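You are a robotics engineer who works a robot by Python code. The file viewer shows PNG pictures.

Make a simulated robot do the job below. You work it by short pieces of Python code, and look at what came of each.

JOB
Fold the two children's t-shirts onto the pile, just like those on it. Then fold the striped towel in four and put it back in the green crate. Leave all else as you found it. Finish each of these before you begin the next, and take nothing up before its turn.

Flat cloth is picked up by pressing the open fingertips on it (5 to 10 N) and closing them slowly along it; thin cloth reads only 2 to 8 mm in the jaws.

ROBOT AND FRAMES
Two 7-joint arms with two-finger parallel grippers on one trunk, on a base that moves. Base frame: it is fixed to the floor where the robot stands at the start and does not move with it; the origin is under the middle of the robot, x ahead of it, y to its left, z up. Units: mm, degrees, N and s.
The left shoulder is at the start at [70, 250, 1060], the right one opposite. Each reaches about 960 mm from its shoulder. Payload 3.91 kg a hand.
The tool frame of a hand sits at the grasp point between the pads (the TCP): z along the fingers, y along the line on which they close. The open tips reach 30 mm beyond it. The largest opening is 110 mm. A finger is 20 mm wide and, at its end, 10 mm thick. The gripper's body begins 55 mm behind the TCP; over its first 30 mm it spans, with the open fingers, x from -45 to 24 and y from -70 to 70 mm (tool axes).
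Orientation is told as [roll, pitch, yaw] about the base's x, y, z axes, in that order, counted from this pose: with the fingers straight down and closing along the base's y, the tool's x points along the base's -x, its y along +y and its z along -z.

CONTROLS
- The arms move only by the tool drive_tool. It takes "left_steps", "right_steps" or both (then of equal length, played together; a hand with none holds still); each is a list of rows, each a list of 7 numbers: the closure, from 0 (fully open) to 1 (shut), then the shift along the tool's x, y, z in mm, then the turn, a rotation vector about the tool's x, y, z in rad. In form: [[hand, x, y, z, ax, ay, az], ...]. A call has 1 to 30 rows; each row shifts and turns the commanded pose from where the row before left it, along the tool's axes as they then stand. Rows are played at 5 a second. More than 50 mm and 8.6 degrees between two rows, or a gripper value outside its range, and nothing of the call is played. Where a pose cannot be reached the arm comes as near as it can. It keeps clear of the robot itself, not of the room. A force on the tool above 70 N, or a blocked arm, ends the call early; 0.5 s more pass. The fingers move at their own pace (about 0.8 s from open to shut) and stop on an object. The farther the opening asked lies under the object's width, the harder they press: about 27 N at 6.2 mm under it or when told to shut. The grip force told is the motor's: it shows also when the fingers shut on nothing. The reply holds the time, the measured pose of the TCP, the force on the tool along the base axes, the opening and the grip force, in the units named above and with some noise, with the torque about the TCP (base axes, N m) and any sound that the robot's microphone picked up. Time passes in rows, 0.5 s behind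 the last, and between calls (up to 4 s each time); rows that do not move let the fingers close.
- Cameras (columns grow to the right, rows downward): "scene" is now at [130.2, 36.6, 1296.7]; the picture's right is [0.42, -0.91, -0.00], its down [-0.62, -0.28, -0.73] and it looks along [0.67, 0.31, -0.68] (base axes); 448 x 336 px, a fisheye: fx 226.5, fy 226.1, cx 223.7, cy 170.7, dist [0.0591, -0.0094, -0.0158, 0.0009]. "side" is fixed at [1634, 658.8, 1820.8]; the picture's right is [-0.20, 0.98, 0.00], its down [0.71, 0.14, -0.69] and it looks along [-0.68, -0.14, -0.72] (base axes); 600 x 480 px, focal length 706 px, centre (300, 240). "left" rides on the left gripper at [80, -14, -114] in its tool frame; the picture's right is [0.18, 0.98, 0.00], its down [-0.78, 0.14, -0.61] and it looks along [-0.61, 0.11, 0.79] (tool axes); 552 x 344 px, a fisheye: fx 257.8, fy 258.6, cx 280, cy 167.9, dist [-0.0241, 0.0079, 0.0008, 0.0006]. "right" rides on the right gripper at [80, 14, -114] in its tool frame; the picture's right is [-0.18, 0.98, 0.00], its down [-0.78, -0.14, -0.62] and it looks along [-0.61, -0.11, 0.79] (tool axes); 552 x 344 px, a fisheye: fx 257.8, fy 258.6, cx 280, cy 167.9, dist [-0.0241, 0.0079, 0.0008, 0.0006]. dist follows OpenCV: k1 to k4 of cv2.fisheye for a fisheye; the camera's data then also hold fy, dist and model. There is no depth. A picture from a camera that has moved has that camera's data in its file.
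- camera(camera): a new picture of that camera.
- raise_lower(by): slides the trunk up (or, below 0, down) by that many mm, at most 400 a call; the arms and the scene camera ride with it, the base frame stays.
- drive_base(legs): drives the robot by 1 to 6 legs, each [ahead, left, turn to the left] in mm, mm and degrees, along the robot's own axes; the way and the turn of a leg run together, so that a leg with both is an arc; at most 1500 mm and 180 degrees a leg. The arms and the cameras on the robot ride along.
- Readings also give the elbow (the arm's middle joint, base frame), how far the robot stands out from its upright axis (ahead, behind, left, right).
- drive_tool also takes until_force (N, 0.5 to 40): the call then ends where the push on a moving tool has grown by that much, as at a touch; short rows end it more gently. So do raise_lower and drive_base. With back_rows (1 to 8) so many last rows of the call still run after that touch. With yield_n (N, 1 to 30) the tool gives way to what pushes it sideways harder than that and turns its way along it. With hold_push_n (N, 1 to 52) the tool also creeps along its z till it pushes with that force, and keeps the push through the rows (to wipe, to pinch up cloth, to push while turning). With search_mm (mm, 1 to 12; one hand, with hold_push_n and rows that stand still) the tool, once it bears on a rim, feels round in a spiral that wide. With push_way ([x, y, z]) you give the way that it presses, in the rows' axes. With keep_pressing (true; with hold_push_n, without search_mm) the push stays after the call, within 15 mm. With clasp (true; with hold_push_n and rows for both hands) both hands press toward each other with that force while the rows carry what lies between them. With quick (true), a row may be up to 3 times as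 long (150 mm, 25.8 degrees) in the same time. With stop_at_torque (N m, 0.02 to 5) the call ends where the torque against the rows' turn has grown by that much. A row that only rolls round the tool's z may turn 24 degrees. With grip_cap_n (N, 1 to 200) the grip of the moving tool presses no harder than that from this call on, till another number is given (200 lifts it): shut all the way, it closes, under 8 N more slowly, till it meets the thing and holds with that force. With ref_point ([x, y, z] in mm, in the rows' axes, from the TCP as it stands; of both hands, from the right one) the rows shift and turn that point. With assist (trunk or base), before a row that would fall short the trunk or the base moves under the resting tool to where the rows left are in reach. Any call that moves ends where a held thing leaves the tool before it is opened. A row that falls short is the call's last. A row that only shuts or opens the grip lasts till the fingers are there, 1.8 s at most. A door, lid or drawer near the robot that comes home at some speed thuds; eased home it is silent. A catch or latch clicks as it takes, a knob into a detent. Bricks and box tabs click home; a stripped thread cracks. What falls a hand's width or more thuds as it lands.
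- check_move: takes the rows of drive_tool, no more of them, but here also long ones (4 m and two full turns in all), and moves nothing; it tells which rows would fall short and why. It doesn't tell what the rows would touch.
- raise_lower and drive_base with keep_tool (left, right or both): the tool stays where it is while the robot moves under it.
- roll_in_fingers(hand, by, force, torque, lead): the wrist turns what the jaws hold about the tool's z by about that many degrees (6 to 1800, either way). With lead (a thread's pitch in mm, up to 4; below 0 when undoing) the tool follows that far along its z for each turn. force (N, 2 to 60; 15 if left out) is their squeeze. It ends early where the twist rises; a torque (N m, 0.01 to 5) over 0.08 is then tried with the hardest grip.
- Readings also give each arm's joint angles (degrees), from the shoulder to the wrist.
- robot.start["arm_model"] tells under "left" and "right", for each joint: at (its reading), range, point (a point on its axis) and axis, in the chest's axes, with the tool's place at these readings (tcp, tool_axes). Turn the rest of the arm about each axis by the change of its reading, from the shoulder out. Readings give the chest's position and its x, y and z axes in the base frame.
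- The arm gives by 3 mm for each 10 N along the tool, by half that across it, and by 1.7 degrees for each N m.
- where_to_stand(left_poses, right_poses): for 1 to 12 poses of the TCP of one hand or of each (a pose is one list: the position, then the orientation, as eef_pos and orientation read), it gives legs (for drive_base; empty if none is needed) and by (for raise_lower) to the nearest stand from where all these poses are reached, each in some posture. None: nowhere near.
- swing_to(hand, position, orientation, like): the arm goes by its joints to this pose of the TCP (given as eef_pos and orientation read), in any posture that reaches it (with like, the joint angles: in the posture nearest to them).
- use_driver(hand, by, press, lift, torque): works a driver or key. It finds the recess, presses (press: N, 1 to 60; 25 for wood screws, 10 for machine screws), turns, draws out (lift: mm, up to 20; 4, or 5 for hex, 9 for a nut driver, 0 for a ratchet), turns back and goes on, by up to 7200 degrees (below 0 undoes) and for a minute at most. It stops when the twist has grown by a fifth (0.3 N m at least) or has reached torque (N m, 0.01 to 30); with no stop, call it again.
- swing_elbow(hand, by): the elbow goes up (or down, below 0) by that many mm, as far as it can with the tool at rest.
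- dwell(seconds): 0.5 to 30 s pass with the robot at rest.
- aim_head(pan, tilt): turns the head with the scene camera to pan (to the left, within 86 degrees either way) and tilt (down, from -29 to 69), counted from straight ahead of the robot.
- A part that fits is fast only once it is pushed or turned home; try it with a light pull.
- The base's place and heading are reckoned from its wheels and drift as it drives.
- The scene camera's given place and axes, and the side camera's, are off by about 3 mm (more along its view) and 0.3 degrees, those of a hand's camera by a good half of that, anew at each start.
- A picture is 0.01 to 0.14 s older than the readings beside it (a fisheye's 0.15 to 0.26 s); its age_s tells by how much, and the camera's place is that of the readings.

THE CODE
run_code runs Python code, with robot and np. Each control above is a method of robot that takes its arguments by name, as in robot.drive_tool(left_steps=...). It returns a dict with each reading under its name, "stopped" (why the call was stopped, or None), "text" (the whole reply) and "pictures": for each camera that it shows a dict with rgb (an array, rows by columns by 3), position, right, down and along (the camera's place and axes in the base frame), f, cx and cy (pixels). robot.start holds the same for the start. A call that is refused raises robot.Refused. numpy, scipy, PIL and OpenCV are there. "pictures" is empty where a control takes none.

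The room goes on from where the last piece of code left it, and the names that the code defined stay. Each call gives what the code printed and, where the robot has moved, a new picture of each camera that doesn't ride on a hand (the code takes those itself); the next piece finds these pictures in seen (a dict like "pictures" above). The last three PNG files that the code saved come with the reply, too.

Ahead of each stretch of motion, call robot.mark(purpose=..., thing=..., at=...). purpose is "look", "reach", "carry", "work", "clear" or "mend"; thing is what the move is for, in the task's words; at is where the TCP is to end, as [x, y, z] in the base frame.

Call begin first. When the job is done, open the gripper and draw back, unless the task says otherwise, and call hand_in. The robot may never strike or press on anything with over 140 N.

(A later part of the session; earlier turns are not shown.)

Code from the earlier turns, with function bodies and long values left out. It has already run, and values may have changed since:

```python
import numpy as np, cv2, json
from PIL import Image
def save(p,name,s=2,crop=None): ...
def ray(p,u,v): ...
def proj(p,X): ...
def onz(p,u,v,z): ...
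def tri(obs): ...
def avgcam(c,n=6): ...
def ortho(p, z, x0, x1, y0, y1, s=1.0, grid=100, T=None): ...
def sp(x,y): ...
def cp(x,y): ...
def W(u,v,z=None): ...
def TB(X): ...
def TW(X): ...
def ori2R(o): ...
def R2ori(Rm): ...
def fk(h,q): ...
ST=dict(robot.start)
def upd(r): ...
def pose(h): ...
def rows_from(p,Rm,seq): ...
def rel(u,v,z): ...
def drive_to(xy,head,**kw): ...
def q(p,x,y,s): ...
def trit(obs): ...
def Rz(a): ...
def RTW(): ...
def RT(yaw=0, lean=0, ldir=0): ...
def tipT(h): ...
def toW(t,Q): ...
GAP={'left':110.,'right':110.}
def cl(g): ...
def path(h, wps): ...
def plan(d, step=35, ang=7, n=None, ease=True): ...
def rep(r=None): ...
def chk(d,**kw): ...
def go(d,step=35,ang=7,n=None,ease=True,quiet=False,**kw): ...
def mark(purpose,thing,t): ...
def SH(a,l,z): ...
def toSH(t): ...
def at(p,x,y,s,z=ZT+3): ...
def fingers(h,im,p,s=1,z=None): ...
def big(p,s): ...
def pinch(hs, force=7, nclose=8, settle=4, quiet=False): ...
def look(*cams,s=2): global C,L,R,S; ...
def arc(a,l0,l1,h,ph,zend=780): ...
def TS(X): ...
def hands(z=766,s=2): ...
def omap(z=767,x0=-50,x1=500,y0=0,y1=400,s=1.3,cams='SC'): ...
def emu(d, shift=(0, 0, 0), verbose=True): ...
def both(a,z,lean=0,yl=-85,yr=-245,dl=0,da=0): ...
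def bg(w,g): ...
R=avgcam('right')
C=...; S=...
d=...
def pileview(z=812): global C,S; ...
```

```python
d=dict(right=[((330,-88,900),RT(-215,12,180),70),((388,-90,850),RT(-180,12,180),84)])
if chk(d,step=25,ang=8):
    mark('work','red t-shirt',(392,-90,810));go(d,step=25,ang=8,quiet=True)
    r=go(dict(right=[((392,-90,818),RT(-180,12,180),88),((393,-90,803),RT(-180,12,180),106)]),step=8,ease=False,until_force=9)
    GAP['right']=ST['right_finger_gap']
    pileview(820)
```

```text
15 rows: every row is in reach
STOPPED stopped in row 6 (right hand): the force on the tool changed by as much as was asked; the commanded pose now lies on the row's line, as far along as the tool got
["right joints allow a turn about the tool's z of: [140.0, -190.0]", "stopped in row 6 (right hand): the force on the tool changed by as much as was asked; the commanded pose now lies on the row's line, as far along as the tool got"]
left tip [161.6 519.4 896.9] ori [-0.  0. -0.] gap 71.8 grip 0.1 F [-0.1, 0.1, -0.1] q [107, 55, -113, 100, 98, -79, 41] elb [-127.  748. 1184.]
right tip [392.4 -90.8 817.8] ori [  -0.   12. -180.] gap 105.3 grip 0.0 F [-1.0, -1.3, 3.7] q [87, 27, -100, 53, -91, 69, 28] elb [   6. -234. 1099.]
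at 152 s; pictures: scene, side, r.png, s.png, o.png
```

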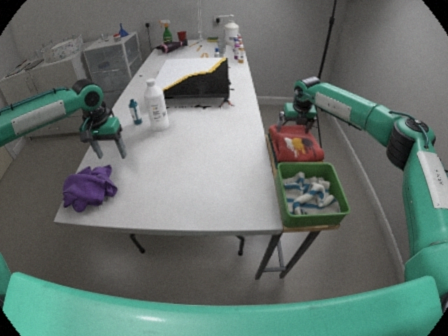

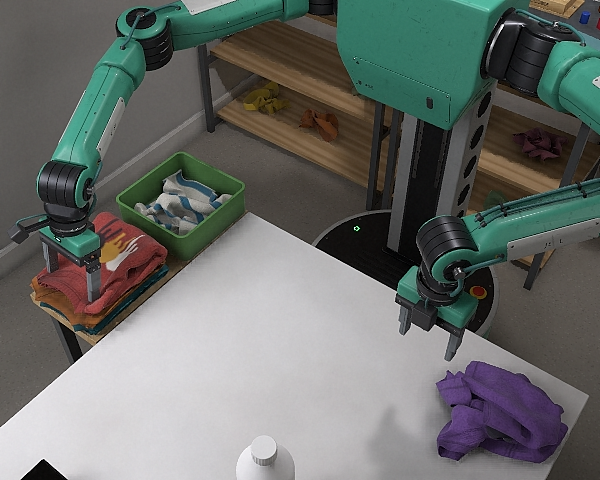

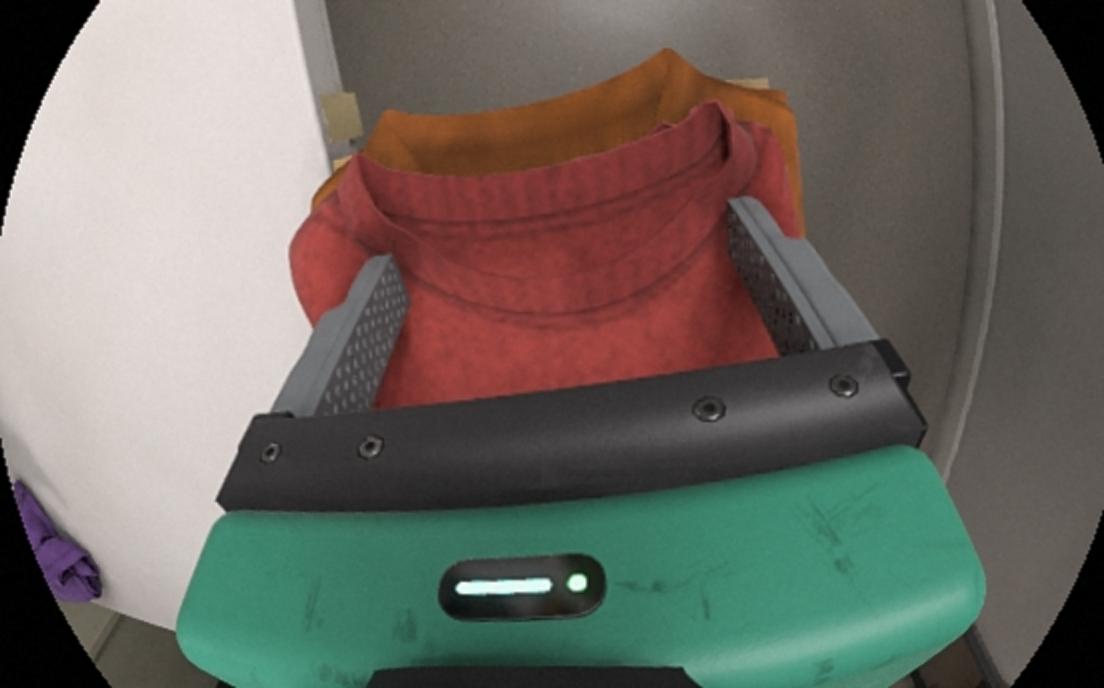

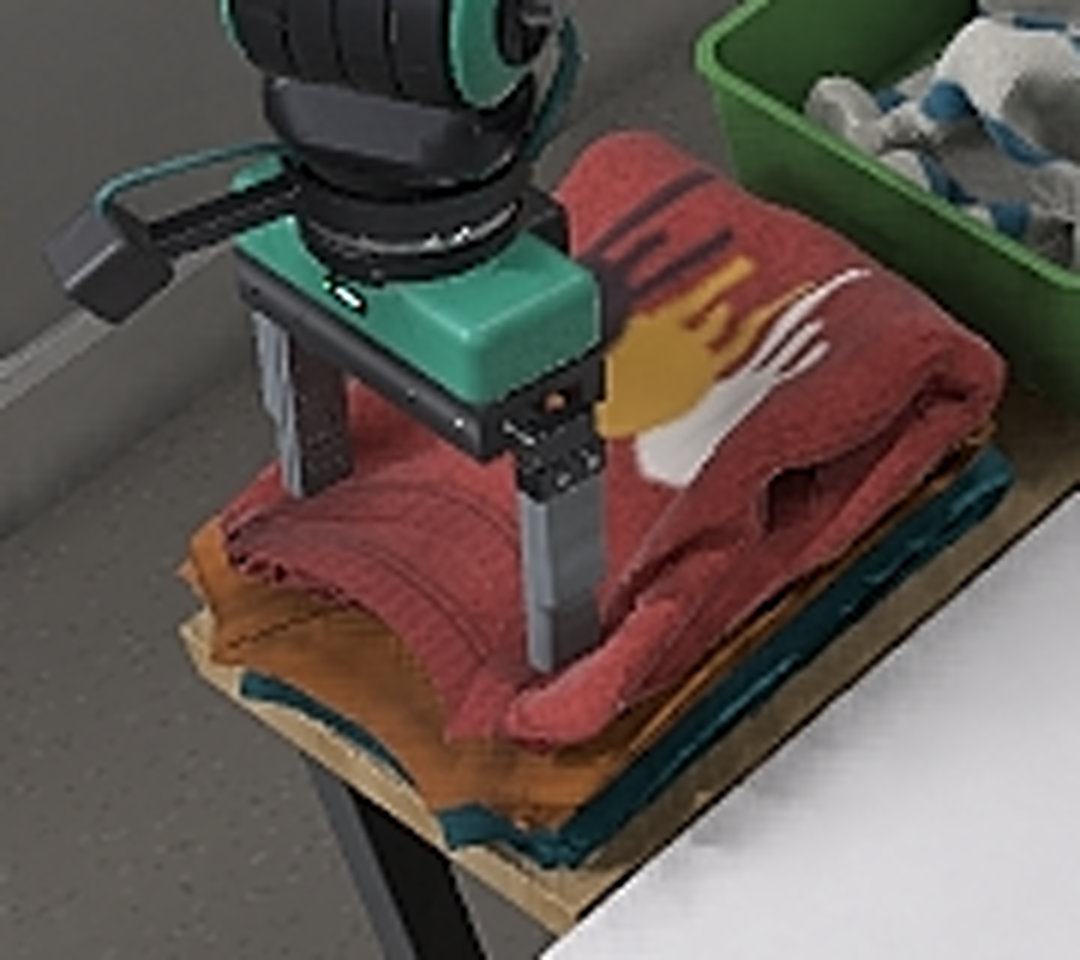

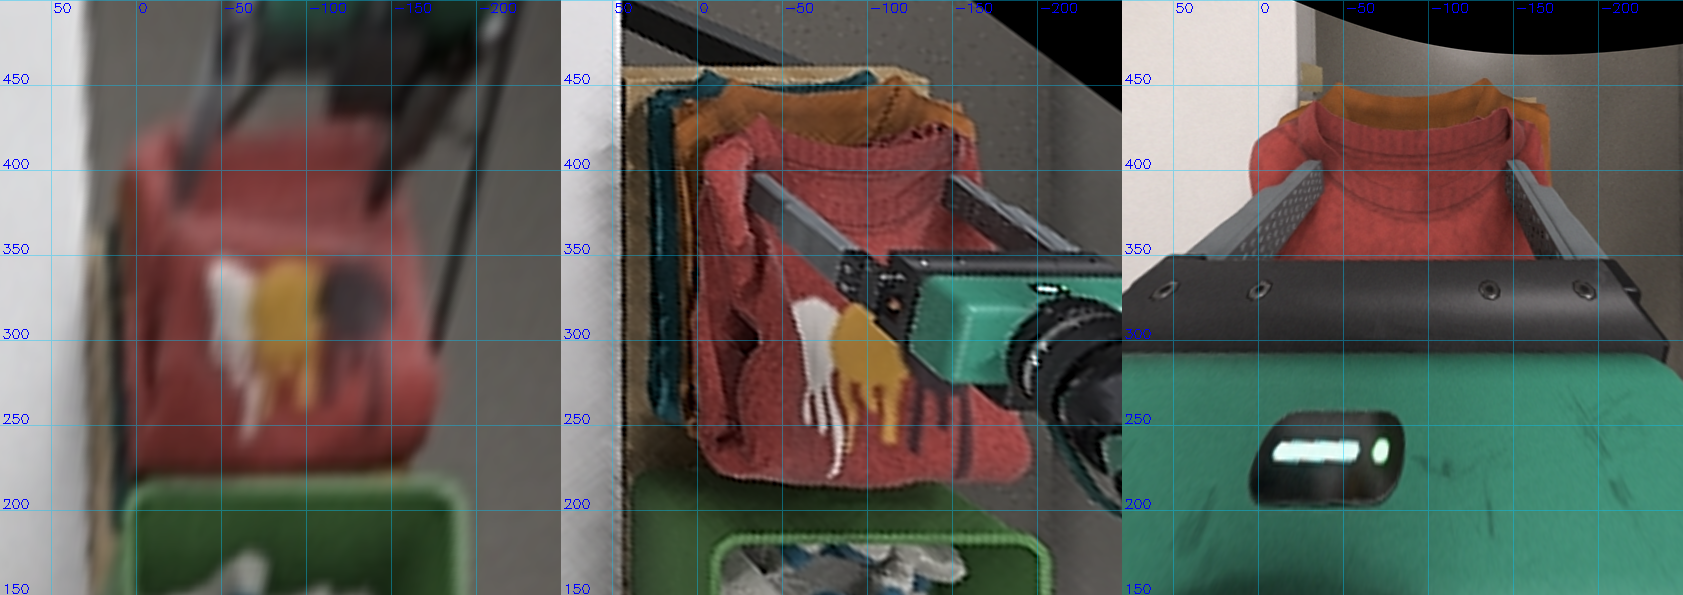

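```python
go(dict(right=[((388,-90,845),RT(-180,11,180),106),((340,-90,862),RT(-180,6,180),104),((295,-90,842),RT(-180,0,180),104)]),step=22,quiet=True)
r=go(dict(right=[((293,-90,808),RT(-180,0,180),110)]),step=8,ease=False,until_force=7,quiet=True);print(tipT('right')[0])
mark('clear','red t-shirt',(230,60,960))
go(dict(right=[((293,-90,870),RT(-178),110),((230,60,960),RT(-130),80)]),step=30)
pileview(820)
```

```text
[293.85085734 -88.9894223  818.20009139]
["right joints allow a turn about the tool's z of: [170.0, -170.0]"]
left tip [161.9 519.6 896.8] ori [-0.  0. -0.] gap 71.8 grip 0.0 F [-0.1, 0.0, -0.2] q [107, 56, -113, 100, 98, -80, 41] elb [-127.  748. 1184.]
right tip [230.2  60.3 957.9] ori [   0.    0. -130.] gap 81.7 grip 0.0 F [-0.2, -0.3, 0.4] q [99, 27, -94, 83, -82, 90, 6] elb [ 1.000e+00 -2.360e+02  1.174e+03]
at 159 s; pictures: scene, side, r.png, s.png, o.png
```

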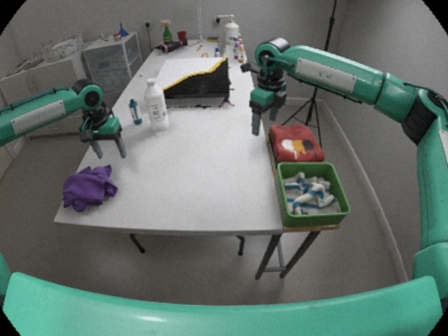

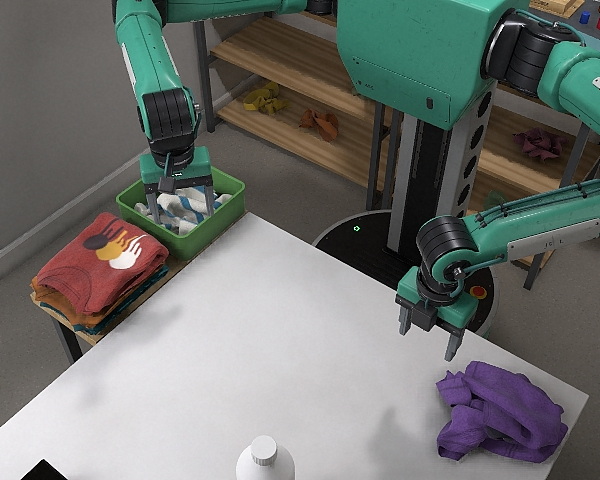

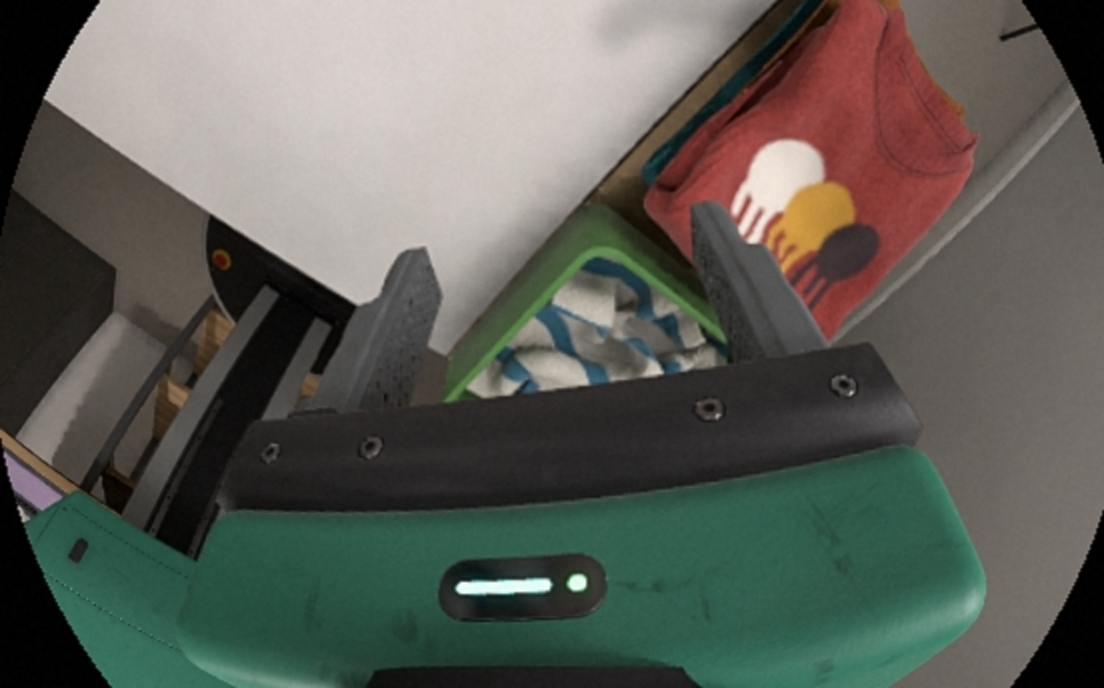

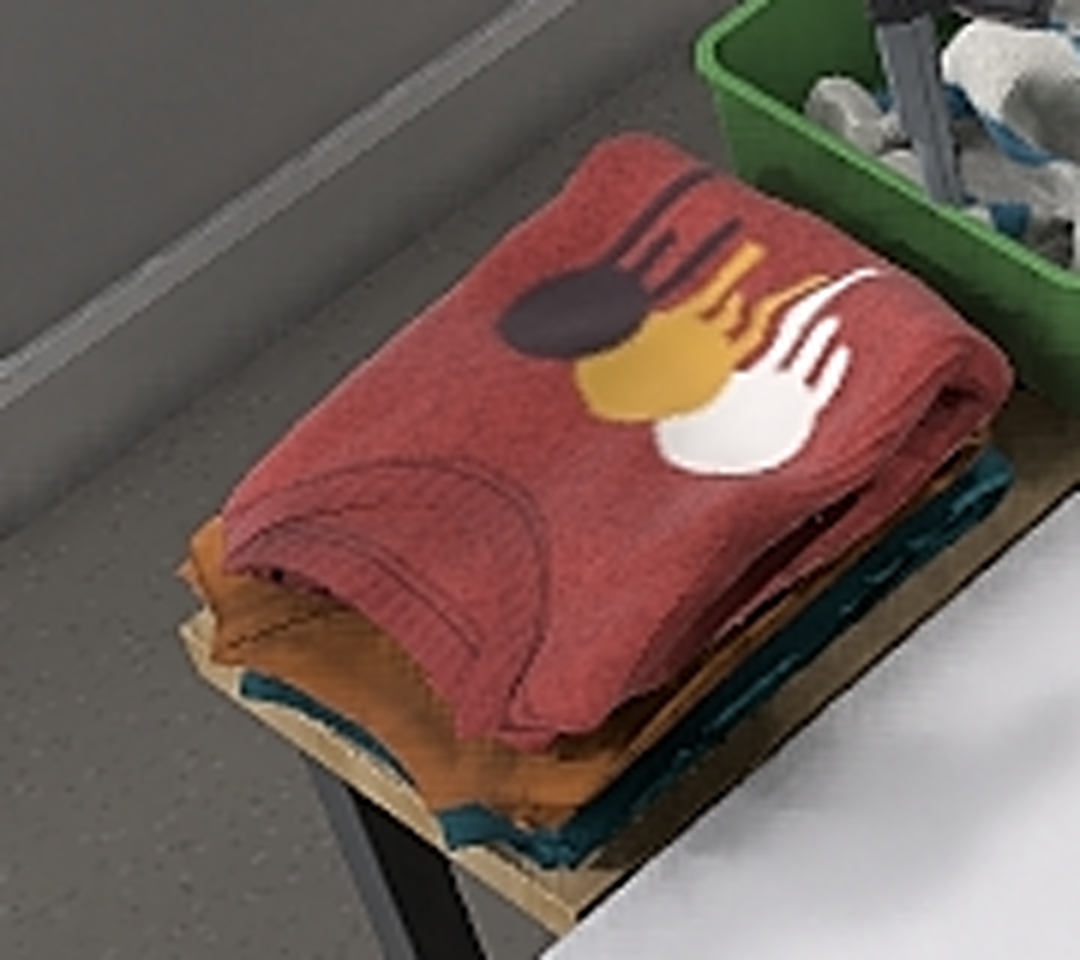

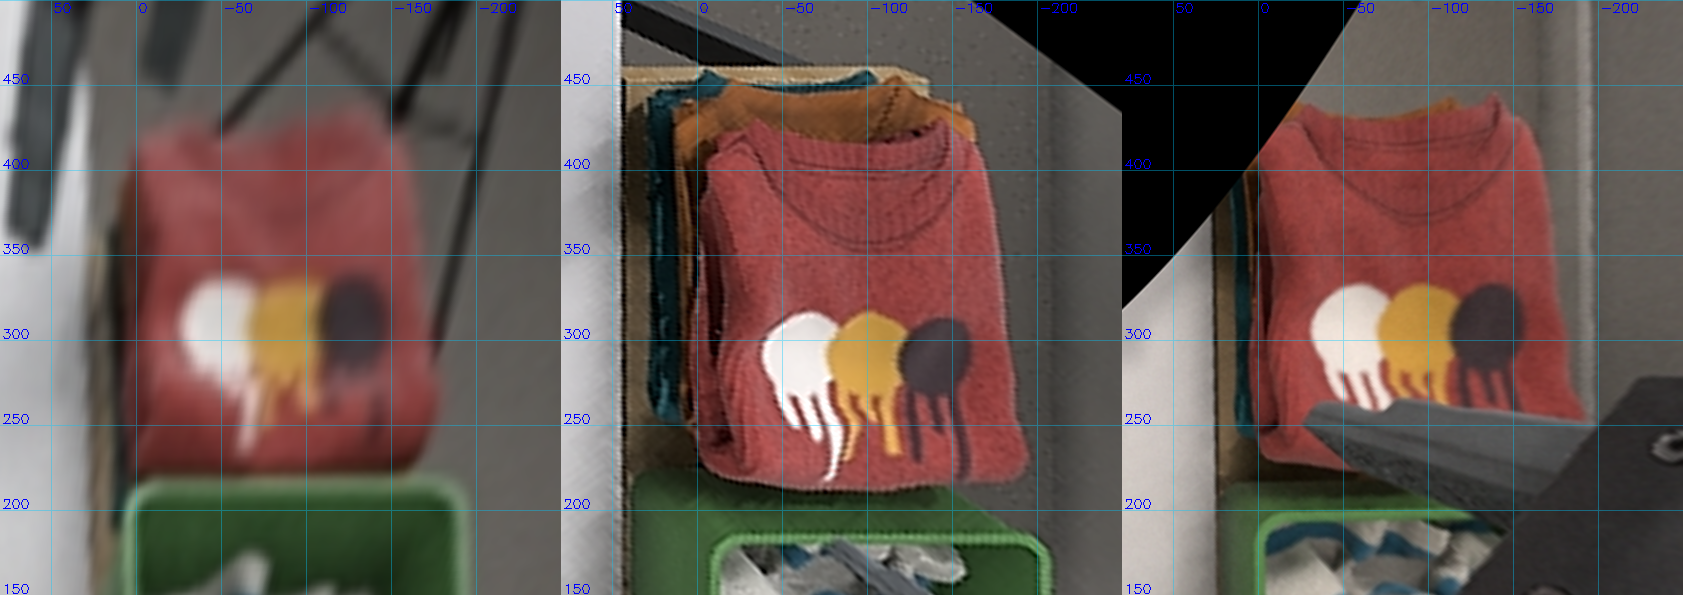

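```python
L=avgcam('left',8);S=avgcam('side',10);C=avgcam('scene',8)
def enh(im,g=0.7): return (255*(im/255.)**g).astype(np.uint8)
save(enh(L['rgb']),'l.png',4,(270,0,552,260))
save(enh(S['rgb']),'s.png',7,(425,350,580,475))
a=ortho(S,800,0,280,500,800,2.5,50,TW);b=ortho(L,800,0,280,500,800,2.5,50,TW)
Image.fromarray(enh(np.hstack([a,b]))).save('o.png')
```

```text
at 159 s; pictures: l.png, s.png, o.png
```

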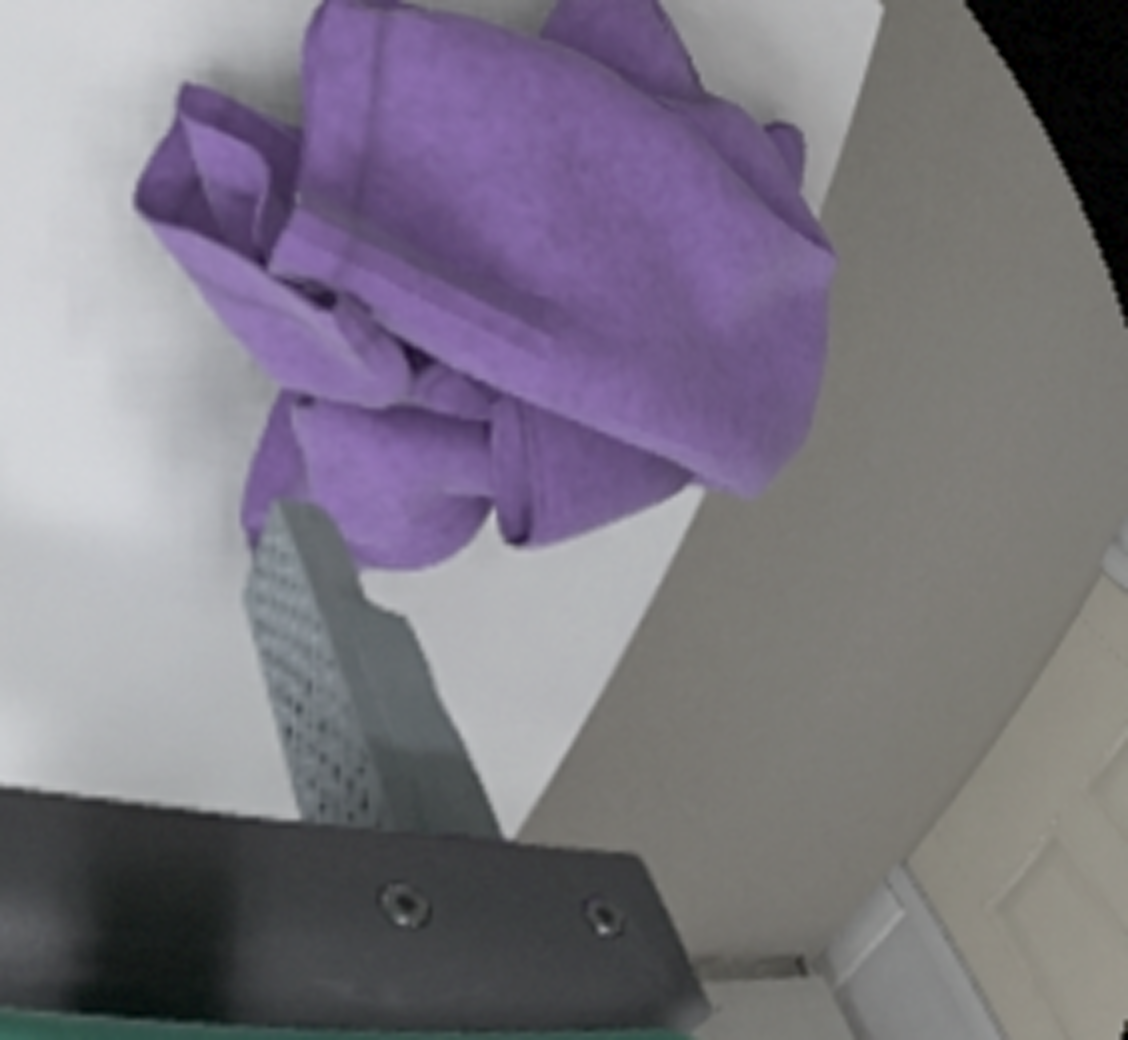

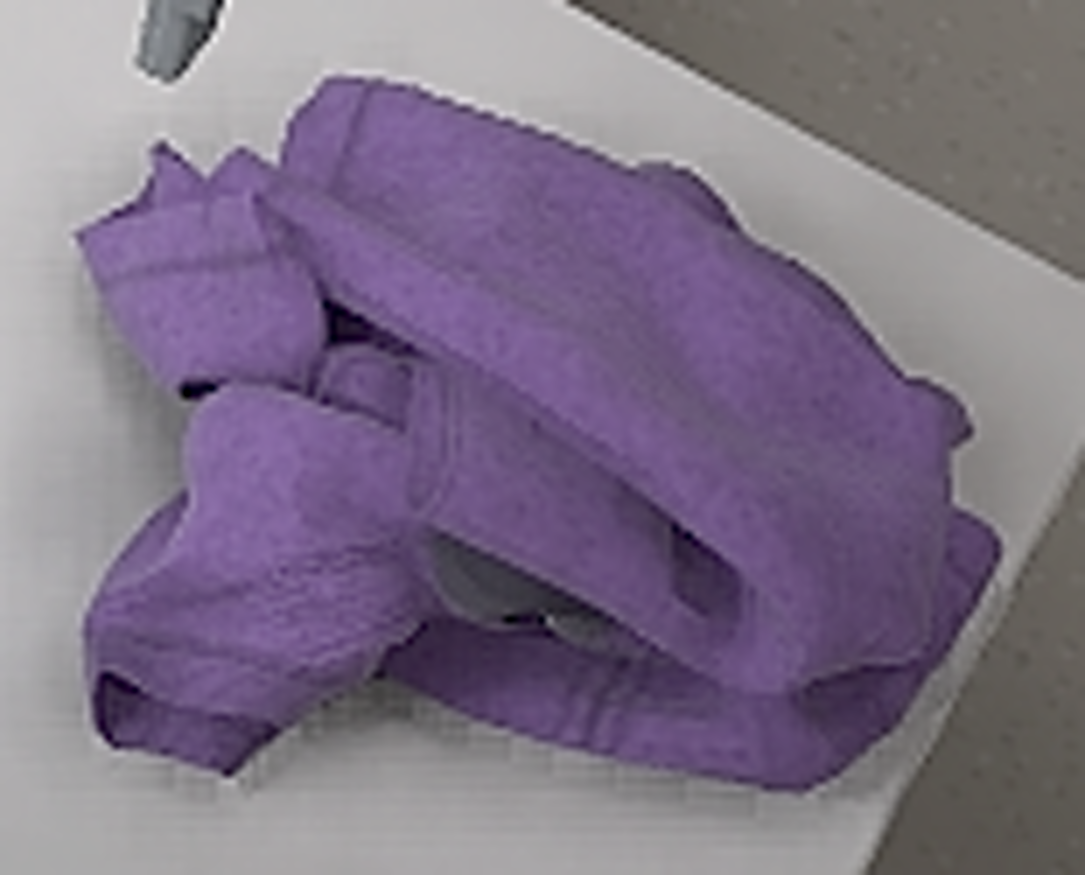

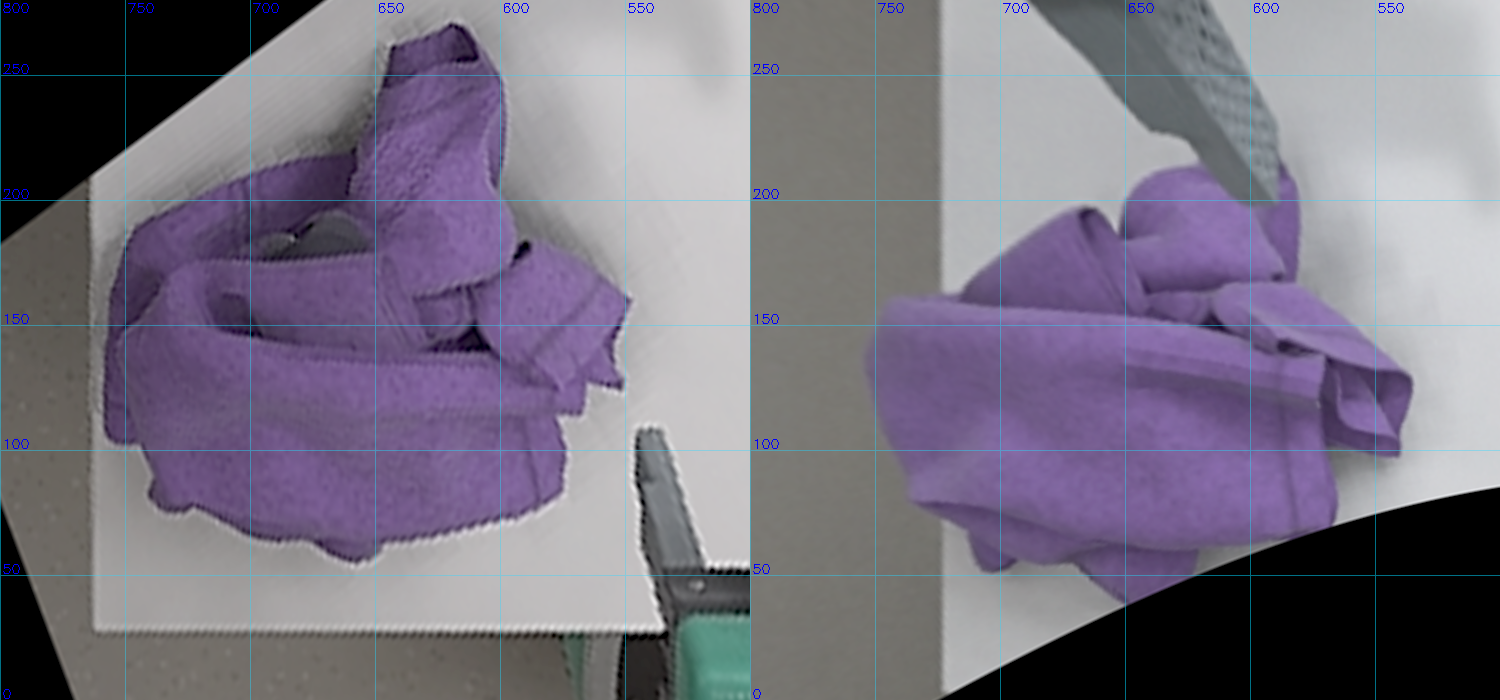

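```python
d=dict(left=[((215,590,885),RT(0),76),((245,622,845),RT(0),76)])
if chk(d,step=25):
    mark('reach','purple t-shirt',(240,622,770));go(d,step=25)
    L=avgcam('left',6);S0=S
    save(enh(fingers('left',big(L,2),L,2,766)),'l.png',1)
    a=ortho(S0,780,120,320,520,720,3,25,TW);b=ortho(L,780,120,320,520,720,3,25,TW)
    Image.fromarray(enh(np.hstack([a,b]))).save('o.png')
```

```text
7 rows: every row is in reach
["left joints allow a turn about the tool's z of: [190.0, -150.0]"]
left tip [244.9 622.4 845.4] ori [-0.  0. -0.] gap 74.9 grip 0.0 F [-0.3, 0.1, -0.1] q [99, 52, -113, 76, 99, -76, 21] elb [-103.  734. 1154.]
right tip [230.2  60.6 957.8] ori [   0.    0. -130.] gap 81.7 grip 0.1 F [-0.1, -0.5, 0.2] q [99, 27, -94, 83, -83, 90, 6] elb [ 1.000e+00 -2.360e+02  1.174e+03]
at 161 s; pictures: scene, side, l.png, o.png
```

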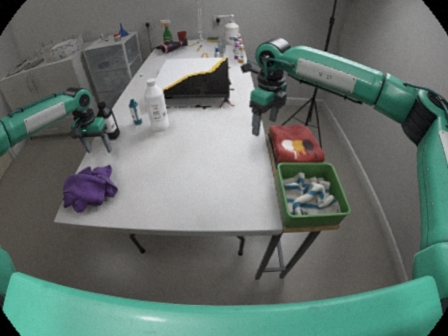

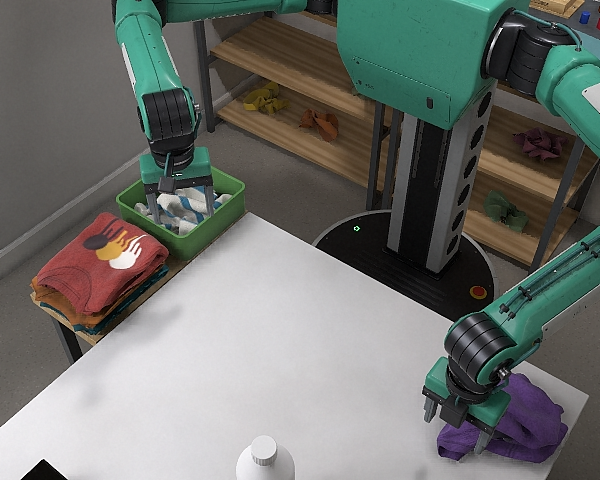

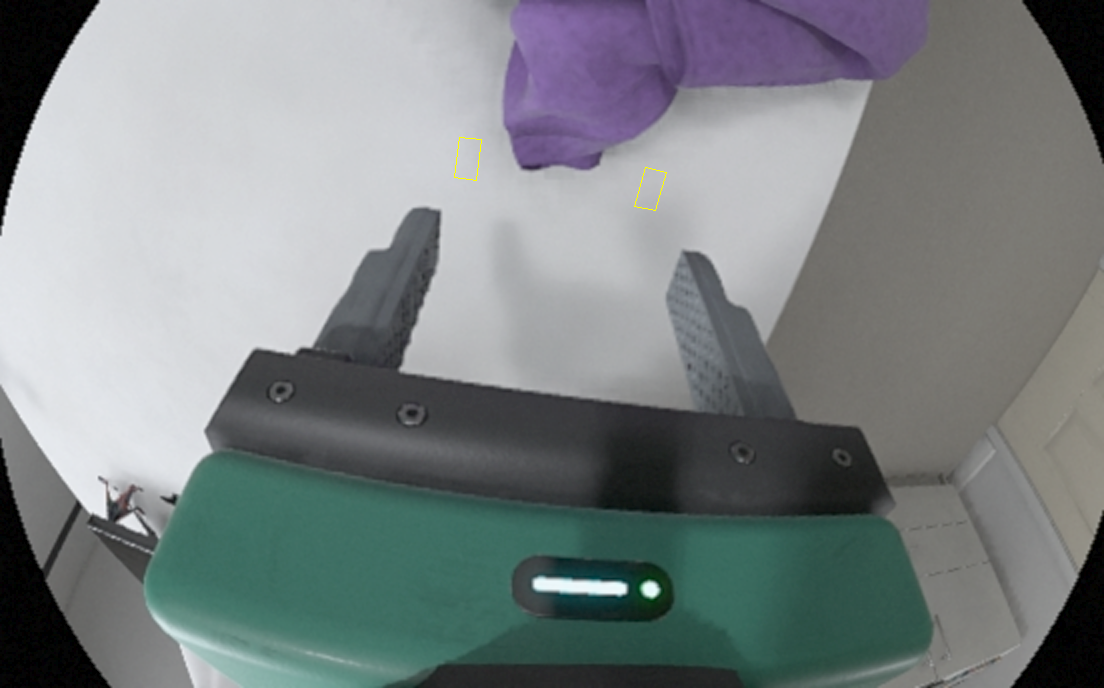

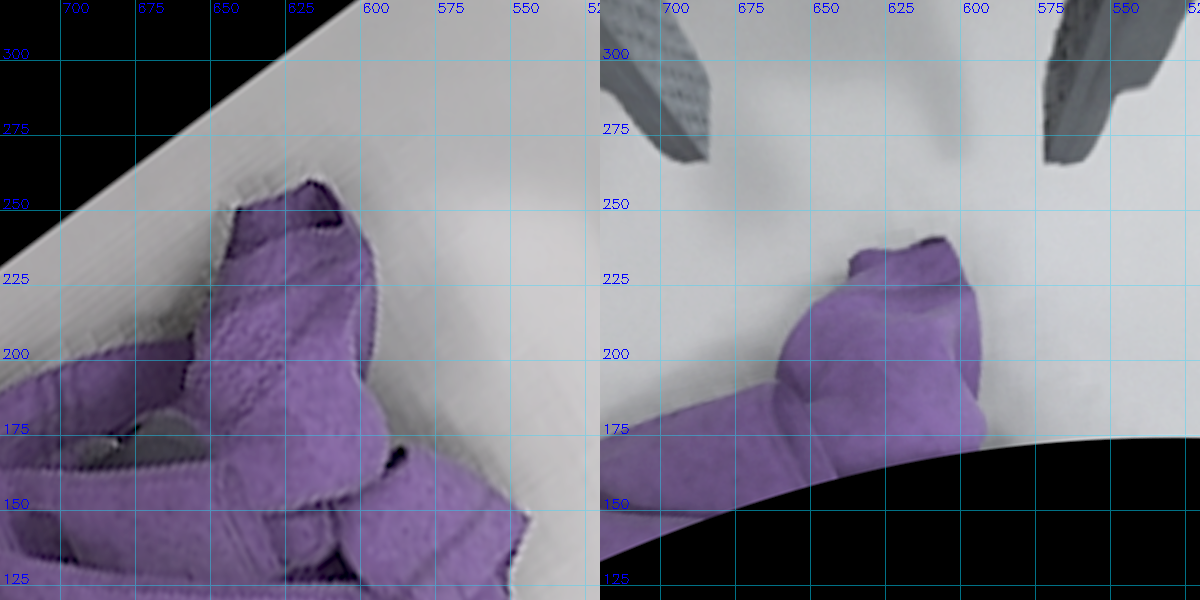

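```python
go(dict(left=[((231,620,800),RT(0),75),((229,620,766),RT(0),72)]),step=18,quiet=True,until_force=6)
r=upd(robot.drive_tool(left_steps=[[cl(g),0,0,0,0,0,0] for g in (55,40,25,12,0,0,0)]));GAP['left']=0;rep(r)
d=dict(left=[((215,610,860),RT(0),0),((180,540,1000),RT(0,10,150),0),((150,440,1110),RT(0,25,150),0)])
if ST['left_finger_gap']>2 and chk(d,step=35):
    mark('carry','purple t-shirt',(150,440,1110));go(d,step=35)
look('l','c','s')
```

```text
["left joints allow a turn about the tool's z of: [190.0, -150.0]"]
left tip [228.8 619.3 765.8] ori [0. 0. 0.] gap 4.6 grip 27.3 F [-0.1, 0.3, 0.1] q [93, 52, -115, 77, 97, -68, 23] elb [-100.  734. 1123.]
right tip [230.3  60.5 957.8] ori [   0.    0. -130.] gap 81.7 grip 0.0 F [0.0, -0.4, 0.0] q [99, 27, -94, 83, -82, 91, 6] elb [ 1.000e+00 -2.360e+02  1.174e+03]
14 rows: every row is in reach
["left joints allow a turn about the tool's z of: [220.0, -120.0]"]
left tip [ 147.6  439.5 1110.1] ori [-13. -22.   3.] gap 4.2 grip 26.7 F [0.2, 0.1, -0.1] q [122, 59, -99, 112, 101, -78, 53] elb [-171.  762. 1235.]
right tip [230.1  60.4 957.8] ori [   0.    0. -130.] gap 81.7 grip 0.0 F [-0.2, -0.3, 0.1] q [99, 27, -94, 83, -82, 90, 6] elb [ 1.000e+00 -2.360e+02  1.174e+03]
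at 173 s; pictures: scene, side, l.png, c.png, s.png
```

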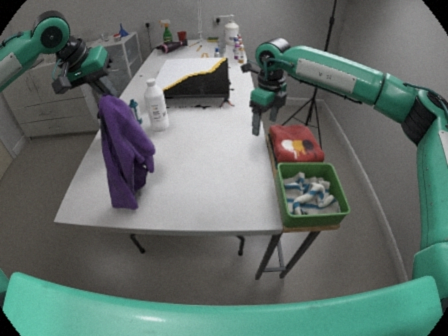

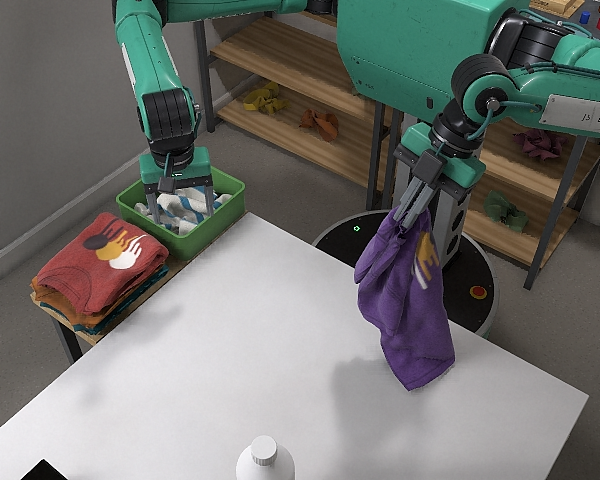

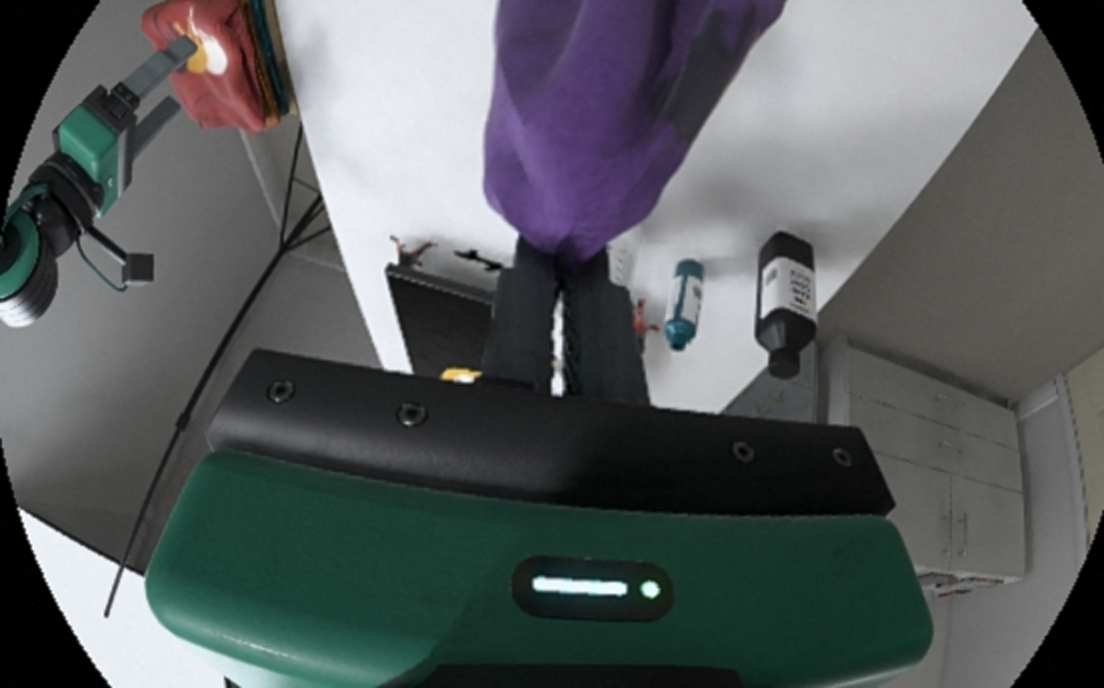

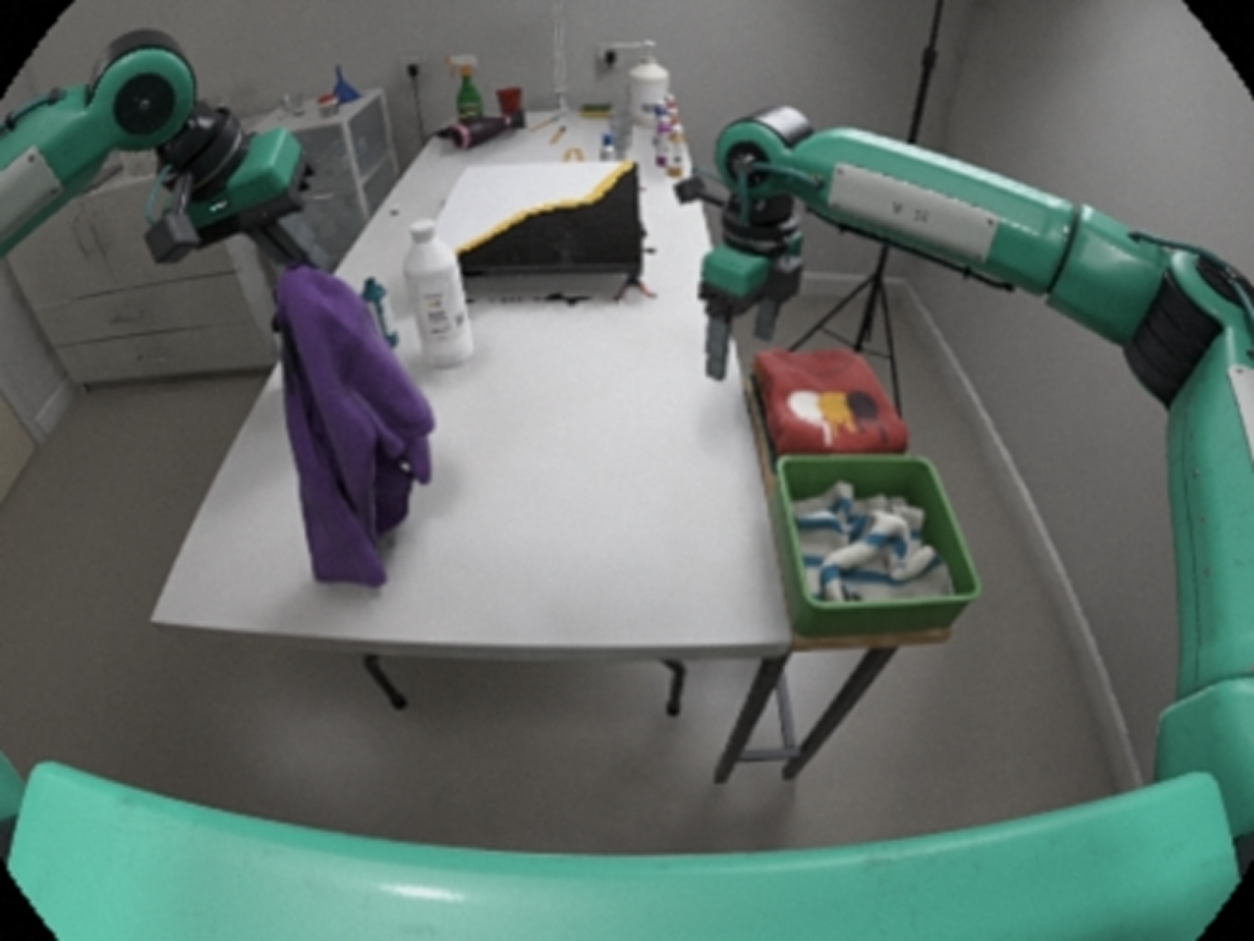

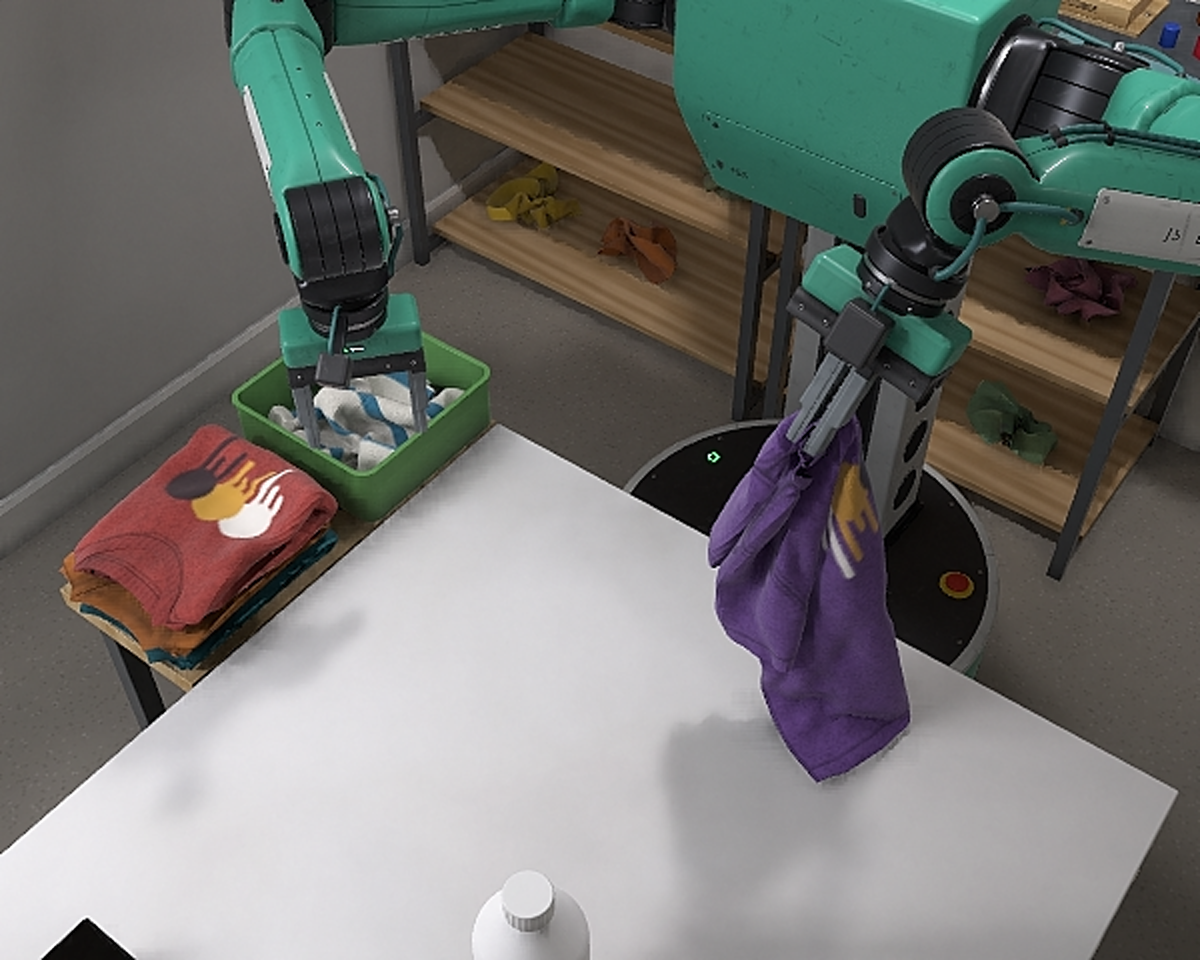

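```python
S=avgcam('side',10);C=avgcam('scene',10);R=avgcam('right',8)
save(enh(S['rgb']),'s.png',6,(335,190,480,400))
save(enh(C['rgb']),'c.png',8,(80,80,175,220))
save(enh(R['rgb']),'r.png',2)
```

```text
at 173 s; pictures: s.png, c.png, r.png
```

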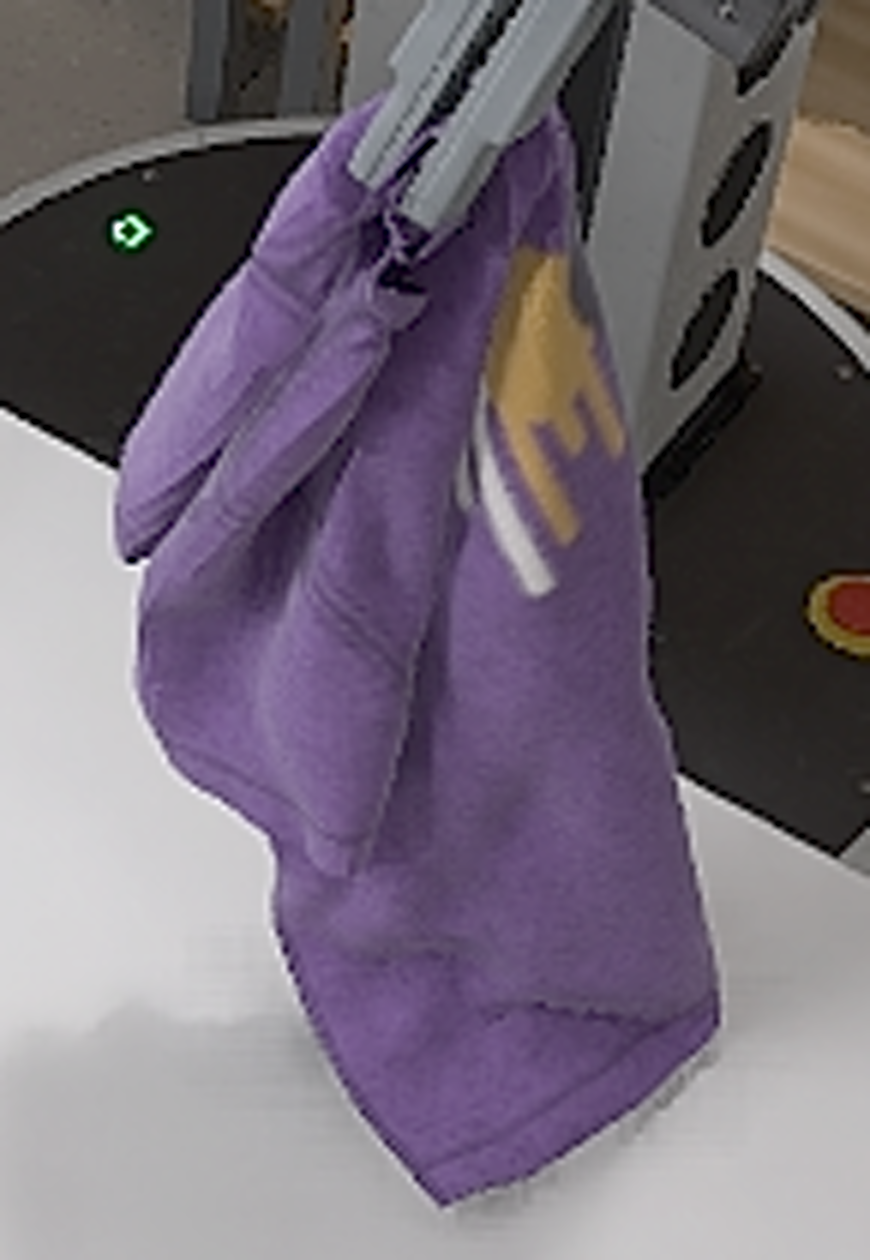

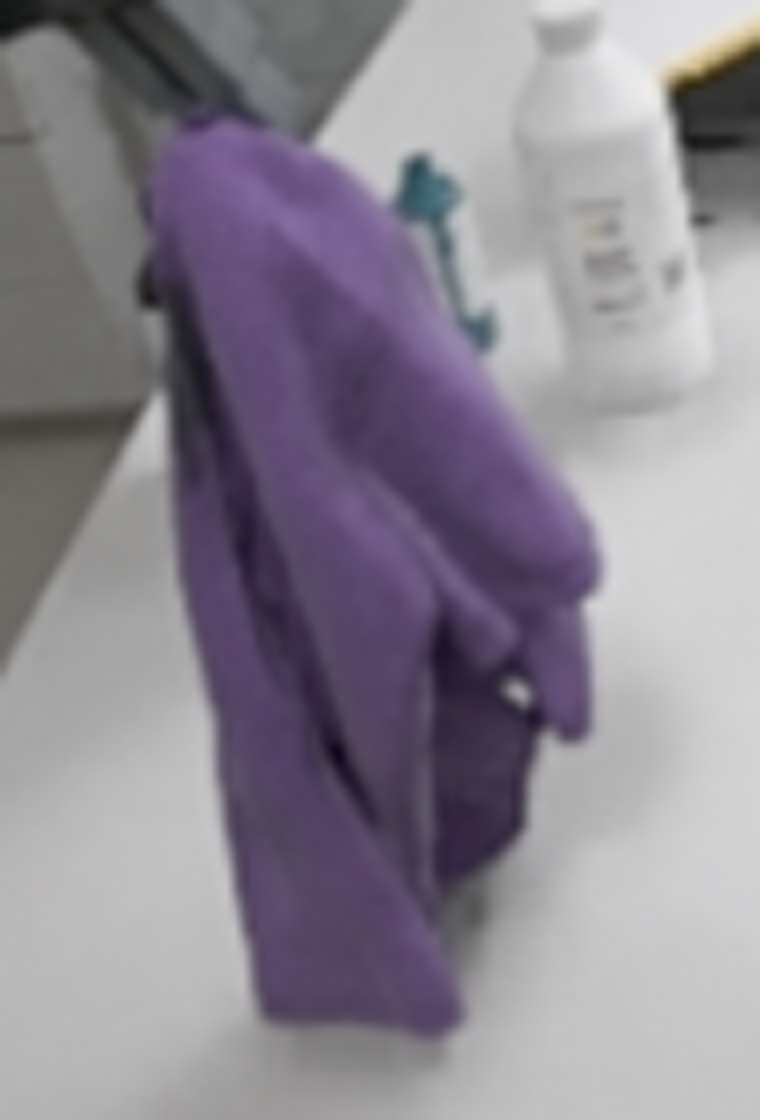

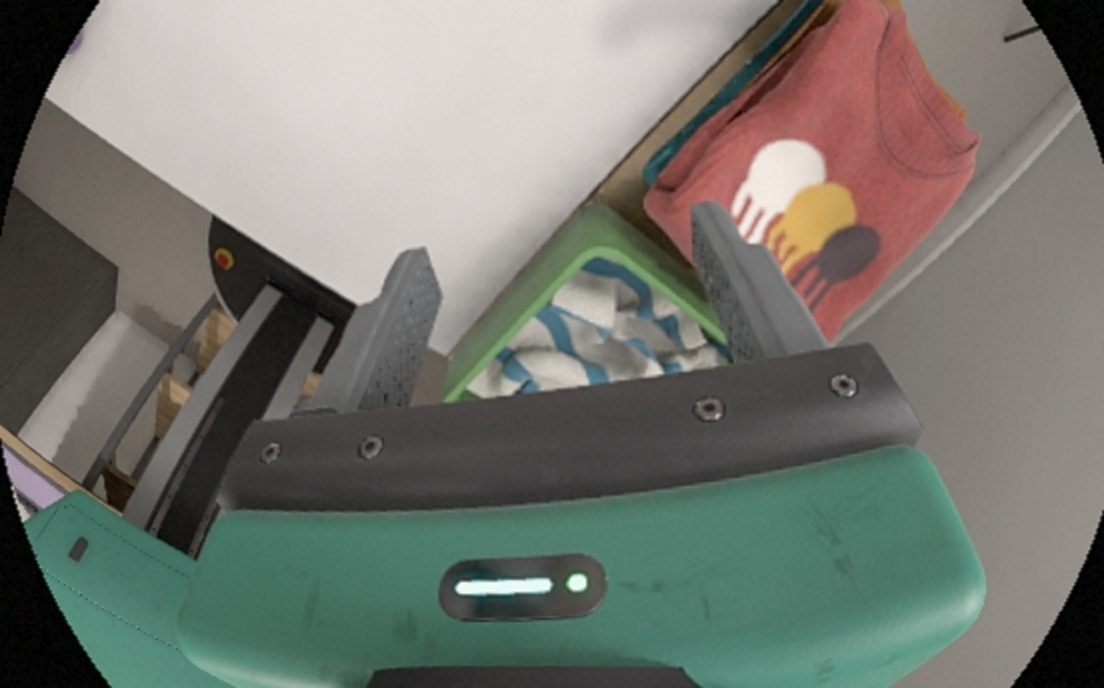

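```python
d=dict(left=[((150,420,1170),RT(-40,25,140),0),((150,390,1215),RT(-90,28,130),0)],
       right=[((170,30,1000),RT(-110,15,-90),75),((120,60,1060),RT(-90,45,-90),70)])
if chk(d,step=25,ang=6):
    mark('carry','purple t-shirt',(150,390,1215));go(d,step=25,ang=6)
    robot.dwell(seconds=1)
    S=avgcam('side',8);C=avgcam('scene',8);R=avgcam('right',8)
    save(enh(S['rgb']),'s.png',4,(280,90,480,380))
    save(enh(C['rgb']),'c.png',5,(60,20,260,220))
    save(enh(R['rgb']),'r.png',2)
```

```text
17 rows: every row is in reach
["left joints allow a turn about the tool's z of: [140.0, -230.0]", "right joints allow a turn about the tool's z of: [250.0, -140.0]"]
left tip [ 150.4  389.8 1214.5] ori [ 19. -21. -94.] gap 4.2 grip 27.5 F [-0.1, 0.2, -0.5] q [120, 52, -86, 100, 113, -85, -37] elb [-134.  730. 1256.]
right tip [ 119.4   60.7 1060.2] ori [  0.  45. -90.] gap 69.5 grip 0.1 F [-0.3, -0.5, 0.1] q [88, 53, -73, 108, -61, 68, -35] elb [-103. -379. 1119.]
at 179 s; pictures: scene, side, s.png, c.png, r.png
```

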